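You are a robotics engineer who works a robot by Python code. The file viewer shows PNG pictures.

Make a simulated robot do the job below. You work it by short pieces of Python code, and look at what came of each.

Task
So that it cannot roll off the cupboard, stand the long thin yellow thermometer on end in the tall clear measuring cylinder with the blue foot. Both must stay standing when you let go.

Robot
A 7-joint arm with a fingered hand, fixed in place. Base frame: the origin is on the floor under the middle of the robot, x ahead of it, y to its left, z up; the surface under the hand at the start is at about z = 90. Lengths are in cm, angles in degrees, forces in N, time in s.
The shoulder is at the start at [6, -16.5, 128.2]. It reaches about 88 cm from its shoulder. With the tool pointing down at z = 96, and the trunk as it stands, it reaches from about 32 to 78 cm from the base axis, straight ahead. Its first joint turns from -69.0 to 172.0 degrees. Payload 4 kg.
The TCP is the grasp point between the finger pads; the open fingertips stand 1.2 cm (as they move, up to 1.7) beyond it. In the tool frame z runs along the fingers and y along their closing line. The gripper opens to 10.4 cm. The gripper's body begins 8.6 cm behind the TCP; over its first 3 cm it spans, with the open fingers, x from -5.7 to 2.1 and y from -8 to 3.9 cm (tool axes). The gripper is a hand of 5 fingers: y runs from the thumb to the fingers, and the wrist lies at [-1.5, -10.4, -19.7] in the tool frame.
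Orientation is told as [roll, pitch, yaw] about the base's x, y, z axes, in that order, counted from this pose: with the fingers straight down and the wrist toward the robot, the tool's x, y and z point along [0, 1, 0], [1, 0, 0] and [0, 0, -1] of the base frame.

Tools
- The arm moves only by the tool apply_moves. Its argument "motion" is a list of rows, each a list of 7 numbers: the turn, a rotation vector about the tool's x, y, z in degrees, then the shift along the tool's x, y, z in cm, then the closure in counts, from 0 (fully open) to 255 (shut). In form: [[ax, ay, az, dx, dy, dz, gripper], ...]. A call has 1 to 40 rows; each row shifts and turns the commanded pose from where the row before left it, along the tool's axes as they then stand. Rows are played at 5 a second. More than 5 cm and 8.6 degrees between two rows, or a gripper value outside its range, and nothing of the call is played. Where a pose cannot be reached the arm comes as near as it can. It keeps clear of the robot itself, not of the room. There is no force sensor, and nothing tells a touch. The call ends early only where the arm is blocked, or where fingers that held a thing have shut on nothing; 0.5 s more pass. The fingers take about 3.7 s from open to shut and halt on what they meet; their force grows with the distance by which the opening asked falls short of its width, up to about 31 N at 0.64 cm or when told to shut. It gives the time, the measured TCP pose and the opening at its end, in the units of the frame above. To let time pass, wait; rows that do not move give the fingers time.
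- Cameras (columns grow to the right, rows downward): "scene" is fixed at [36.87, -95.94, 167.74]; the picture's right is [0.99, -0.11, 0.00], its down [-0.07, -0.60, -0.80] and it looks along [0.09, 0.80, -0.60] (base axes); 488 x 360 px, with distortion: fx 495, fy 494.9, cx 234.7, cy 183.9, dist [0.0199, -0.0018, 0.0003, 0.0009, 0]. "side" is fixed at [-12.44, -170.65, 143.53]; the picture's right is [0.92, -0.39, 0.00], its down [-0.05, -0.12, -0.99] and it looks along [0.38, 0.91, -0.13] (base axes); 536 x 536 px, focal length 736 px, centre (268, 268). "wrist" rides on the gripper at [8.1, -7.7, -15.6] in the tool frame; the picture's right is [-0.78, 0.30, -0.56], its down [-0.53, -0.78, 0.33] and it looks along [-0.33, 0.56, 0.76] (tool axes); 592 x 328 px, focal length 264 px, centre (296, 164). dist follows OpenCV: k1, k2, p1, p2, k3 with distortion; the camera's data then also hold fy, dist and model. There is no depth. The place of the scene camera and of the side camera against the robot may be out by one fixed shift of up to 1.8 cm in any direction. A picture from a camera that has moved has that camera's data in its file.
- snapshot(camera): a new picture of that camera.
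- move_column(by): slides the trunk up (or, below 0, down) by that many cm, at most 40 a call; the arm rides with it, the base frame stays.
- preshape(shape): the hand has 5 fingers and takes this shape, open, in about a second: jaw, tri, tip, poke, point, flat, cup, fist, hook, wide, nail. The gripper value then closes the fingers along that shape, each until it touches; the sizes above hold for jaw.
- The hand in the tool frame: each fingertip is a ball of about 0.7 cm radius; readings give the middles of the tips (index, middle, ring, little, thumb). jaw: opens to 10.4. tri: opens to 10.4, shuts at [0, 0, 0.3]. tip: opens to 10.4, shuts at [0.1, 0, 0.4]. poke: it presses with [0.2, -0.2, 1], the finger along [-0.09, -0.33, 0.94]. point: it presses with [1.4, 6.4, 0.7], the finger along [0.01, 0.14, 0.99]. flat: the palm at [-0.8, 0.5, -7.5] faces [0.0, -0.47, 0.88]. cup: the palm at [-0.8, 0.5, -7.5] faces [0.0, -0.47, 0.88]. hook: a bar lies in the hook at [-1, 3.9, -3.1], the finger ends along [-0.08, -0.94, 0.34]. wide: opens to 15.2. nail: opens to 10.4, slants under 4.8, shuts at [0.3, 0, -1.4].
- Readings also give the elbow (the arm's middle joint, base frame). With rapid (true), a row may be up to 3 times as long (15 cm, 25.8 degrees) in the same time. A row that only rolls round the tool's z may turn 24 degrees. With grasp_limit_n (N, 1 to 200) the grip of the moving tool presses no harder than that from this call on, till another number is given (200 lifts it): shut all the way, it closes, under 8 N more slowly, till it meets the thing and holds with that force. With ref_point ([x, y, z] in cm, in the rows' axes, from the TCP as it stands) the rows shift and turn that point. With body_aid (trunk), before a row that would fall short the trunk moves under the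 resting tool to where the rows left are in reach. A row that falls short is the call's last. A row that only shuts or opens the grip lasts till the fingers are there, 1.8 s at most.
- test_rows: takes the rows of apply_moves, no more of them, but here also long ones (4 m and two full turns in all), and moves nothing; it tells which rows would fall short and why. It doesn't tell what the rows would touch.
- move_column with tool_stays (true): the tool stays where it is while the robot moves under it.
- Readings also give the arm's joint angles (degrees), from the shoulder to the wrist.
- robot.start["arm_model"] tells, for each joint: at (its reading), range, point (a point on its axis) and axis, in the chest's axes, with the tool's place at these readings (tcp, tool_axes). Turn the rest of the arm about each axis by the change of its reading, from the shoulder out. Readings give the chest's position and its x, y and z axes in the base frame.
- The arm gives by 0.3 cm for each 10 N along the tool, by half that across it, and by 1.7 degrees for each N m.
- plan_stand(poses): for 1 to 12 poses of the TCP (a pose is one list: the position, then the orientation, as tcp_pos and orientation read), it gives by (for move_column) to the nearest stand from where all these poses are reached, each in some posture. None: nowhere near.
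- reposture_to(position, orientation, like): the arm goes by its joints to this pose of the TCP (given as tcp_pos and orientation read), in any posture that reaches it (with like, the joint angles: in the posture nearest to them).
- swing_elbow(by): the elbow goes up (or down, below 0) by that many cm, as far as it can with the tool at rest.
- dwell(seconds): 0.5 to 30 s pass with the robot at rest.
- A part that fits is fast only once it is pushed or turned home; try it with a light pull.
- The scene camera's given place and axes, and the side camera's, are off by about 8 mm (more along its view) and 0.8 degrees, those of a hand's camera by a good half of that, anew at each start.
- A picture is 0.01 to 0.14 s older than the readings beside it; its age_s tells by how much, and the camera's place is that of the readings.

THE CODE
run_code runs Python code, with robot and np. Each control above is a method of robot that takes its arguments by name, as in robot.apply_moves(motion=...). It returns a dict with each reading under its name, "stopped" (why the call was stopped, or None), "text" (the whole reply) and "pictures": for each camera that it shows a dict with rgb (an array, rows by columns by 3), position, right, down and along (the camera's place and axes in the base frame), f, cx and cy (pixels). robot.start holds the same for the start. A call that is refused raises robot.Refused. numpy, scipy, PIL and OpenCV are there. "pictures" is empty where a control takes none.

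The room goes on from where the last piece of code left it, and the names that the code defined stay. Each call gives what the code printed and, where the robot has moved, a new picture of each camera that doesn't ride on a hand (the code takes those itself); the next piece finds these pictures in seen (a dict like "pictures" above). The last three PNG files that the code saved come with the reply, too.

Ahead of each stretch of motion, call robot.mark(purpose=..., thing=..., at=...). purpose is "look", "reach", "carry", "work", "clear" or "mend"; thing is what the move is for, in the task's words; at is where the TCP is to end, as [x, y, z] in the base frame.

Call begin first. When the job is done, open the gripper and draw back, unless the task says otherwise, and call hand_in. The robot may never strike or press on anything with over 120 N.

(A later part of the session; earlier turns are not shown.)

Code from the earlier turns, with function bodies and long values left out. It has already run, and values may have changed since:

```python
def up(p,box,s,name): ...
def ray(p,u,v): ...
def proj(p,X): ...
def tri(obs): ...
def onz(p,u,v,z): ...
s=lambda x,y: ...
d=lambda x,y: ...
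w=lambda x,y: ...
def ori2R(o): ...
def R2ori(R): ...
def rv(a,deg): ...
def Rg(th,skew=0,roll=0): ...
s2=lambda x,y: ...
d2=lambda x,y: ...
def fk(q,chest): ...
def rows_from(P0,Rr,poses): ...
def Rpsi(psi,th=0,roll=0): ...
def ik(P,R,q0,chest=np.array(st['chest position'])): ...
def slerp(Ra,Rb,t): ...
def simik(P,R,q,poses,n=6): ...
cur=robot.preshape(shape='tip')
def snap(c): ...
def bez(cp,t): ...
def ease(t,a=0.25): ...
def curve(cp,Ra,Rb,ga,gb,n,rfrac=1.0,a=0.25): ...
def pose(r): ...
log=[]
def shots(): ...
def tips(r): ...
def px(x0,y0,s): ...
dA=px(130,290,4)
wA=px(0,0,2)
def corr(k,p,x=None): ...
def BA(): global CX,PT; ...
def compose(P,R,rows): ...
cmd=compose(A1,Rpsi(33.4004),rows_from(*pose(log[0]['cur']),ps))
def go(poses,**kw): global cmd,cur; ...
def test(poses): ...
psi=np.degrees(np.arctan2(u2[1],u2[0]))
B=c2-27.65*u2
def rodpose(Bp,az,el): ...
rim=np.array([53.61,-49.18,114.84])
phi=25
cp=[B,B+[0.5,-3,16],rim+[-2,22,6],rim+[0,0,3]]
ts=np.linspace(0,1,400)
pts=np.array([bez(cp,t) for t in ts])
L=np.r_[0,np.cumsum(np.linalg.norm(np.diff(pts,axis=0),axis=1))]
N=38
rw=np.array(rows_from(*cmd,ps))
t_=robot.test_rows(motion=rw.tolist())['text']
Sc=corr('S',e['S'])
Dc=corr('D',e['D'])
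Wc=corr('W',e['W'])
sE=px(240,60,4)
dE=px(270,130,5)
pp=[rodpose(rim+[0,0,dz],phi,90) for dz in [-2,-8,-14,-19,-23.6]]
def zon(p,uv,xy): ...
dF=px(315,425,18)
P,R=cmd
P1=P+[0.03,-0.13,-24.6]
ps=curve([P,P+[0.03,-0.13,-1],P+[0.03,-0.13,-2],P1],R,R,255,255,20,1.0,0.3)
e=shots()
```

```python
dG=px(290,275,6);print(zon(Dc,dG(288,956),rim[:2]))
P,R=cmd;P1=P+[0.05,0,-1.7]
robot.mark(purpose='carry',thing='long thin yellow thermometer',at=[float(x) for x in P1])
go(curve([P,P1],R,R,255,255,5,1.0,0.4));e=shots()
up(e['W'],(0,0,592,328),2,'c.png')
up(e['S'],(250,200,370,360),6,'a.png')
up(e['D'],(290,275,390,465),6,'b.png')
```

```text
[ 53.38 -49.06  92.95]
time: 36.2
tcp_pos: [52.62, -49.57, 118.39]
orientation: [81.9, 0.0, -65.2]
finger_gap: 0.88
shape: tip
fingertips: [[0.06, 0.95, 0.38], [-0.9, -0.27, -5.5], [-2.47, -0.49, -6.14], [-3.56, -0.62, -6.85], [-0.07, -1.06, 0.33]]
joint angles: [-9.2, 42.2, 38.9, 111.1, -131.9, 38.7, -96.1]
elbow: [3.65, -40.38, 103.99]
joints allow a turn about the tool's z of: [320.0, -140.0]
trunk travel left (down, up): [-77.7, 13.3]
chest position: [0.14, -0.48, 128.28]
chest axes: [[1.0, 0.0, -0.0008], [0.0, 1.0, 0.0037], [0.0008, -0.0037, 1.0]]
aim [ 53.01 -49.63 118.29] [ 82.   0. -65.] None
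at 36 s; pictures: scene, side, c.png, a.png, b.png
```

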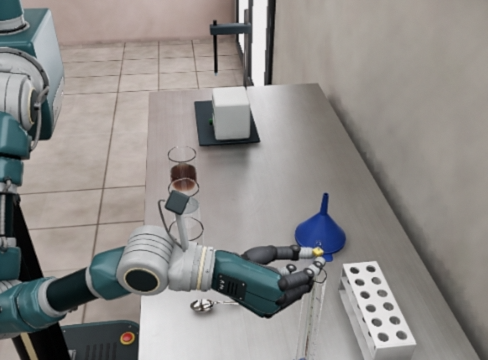

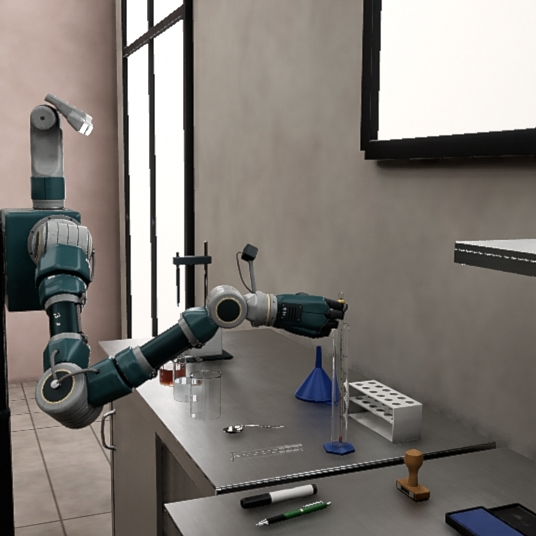

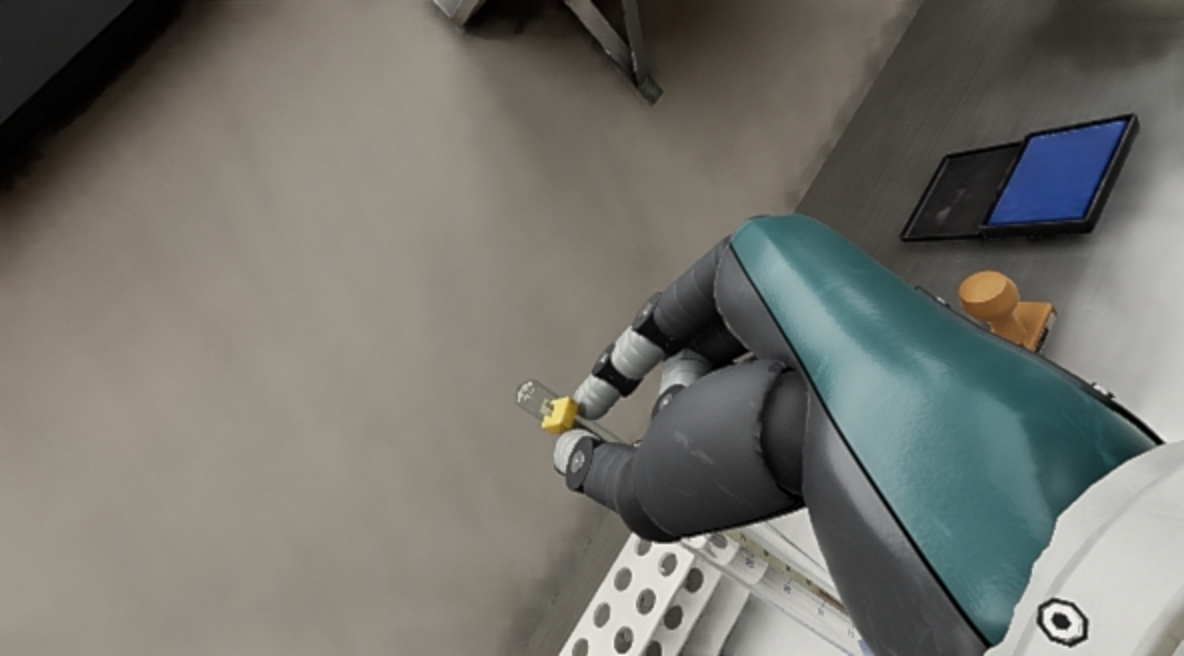

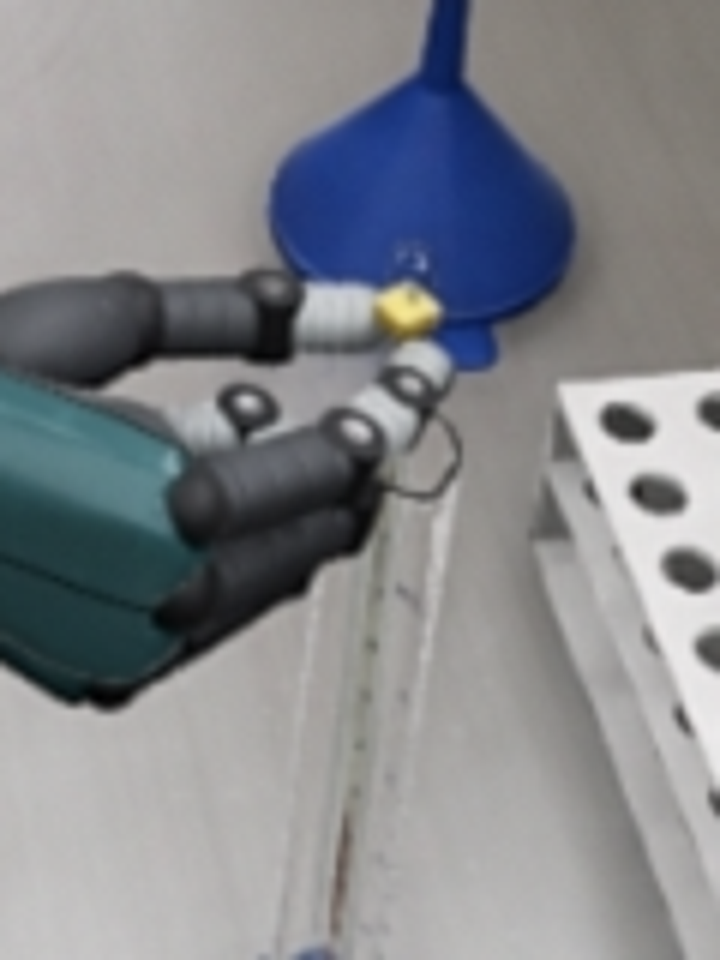

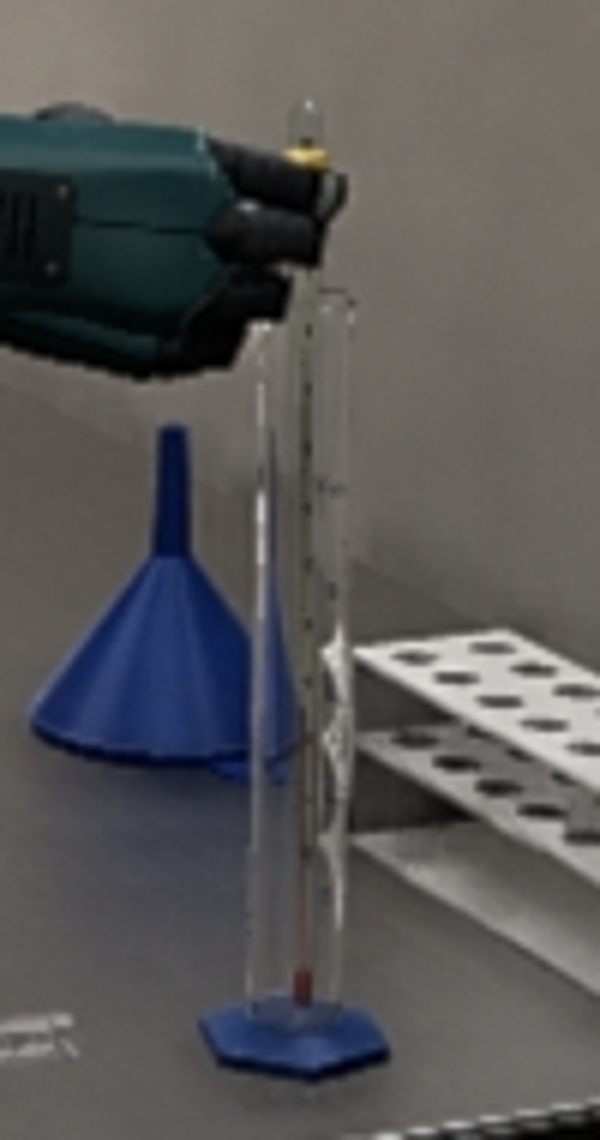

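```python
P,R=cmd;h=np.array([np.cos(np.radians(phi)),np.sin(np.radians(phi)),0]);P1=P-13*h+[0,0,5]
ps=[(P,R,205),(P,R,140)]+curve([P,P-6*h,P1],R,R,140,0,10,1.0,0.35)
test(ps)
robot.mark(purpose='clear',thing='long thin yellow thermometer',at=[float(x) for x in P1])
go(ps);e=shots()
up(e['W'],(0,0,592,328),2,'c.png')
up(e['S'],(250,200,370,360),6,'a.png')
up(e['D'],(290,275,390,465),6,'b.png')
```

```text
every row is in reach

time: 41.2
tcp_pos: [41.07, -55.21, 123.56]
orientation: [81.9, 0.0, -65.2]
finger_gap: 9.48
shape: tip
fingertips: [[-0.02, 5.39, 0.38], [-0.91, -0.44, -4.69], [-2.52, -0.69, -5.62], [-3.66, -0.76, -6.26], [0.02, -5.89, 0.22]]
joint angles: [-27.7, 42.2, 66.5, 114.3, -105.7, 44.9, -109.9]
elbow: [-4.17, -40.67, 106.9]
joints allow a turn about the tool's z of: [330.0, -30.0]
trunk travel left (down, up): [-77.7, 13.3]
chest position: [-0.06, -0.48, 128.26]
chest axes: [[1.0, 0.0, -0.0002], [0.0, 1.0, 0.004], [0.0002, -0.004, 1.0]]
aim [ 41.23 -55.12 123.29] [ 82.   0. -65.] None
at 42 s; pictures: scene, side, c.png, a.png, b.png
```

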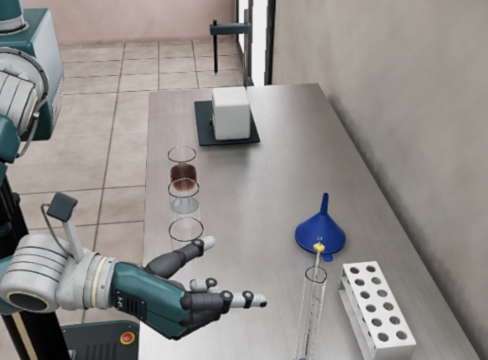

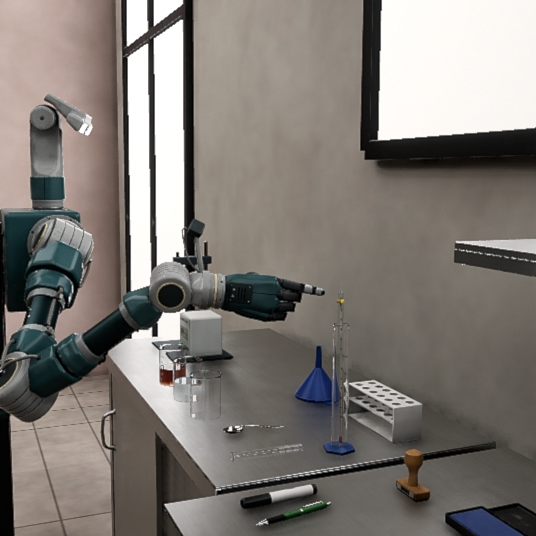

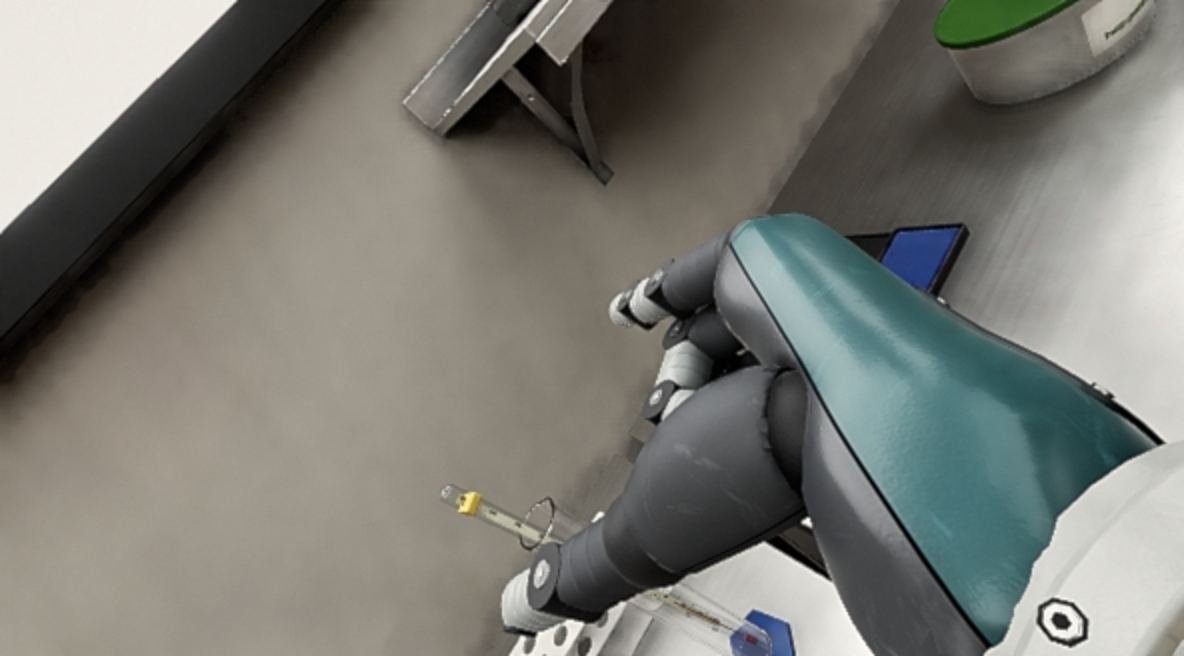

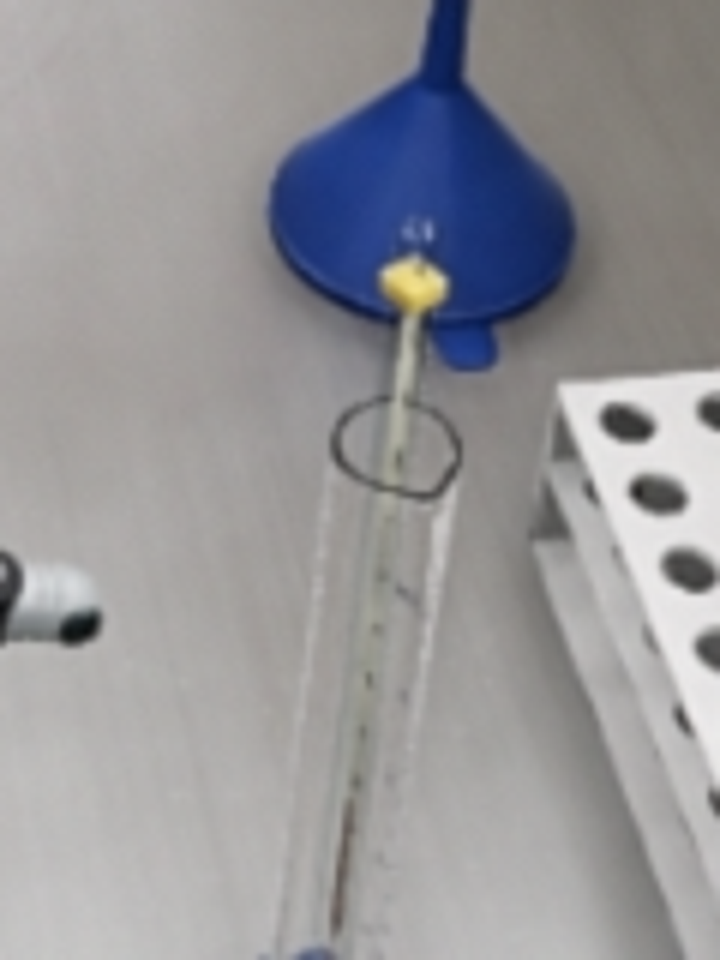

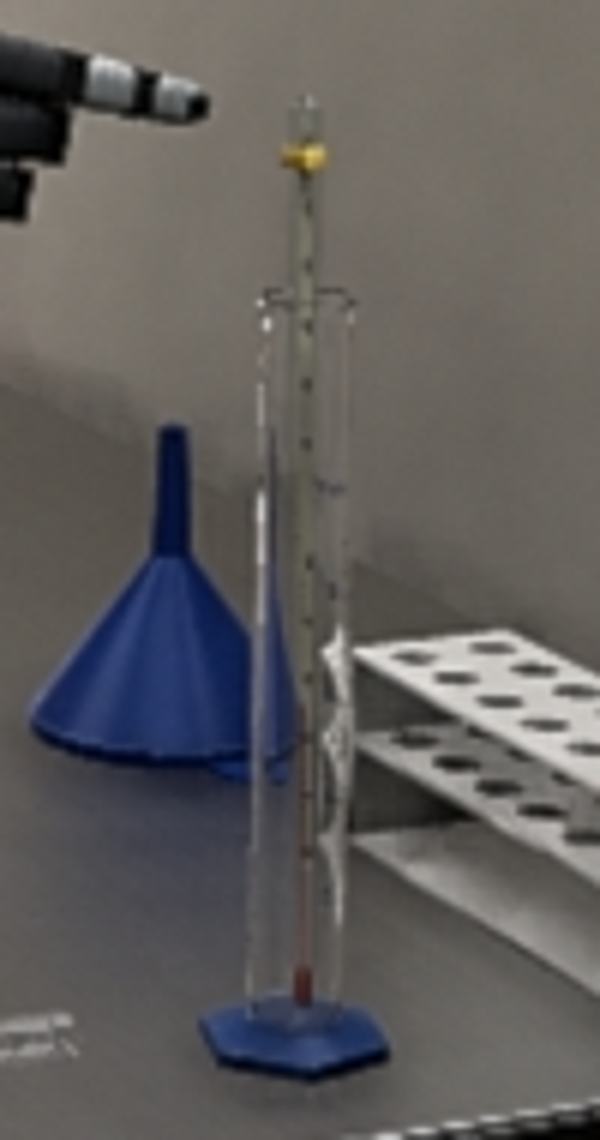

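Request:
hand_in()

```text
Handed in.
```

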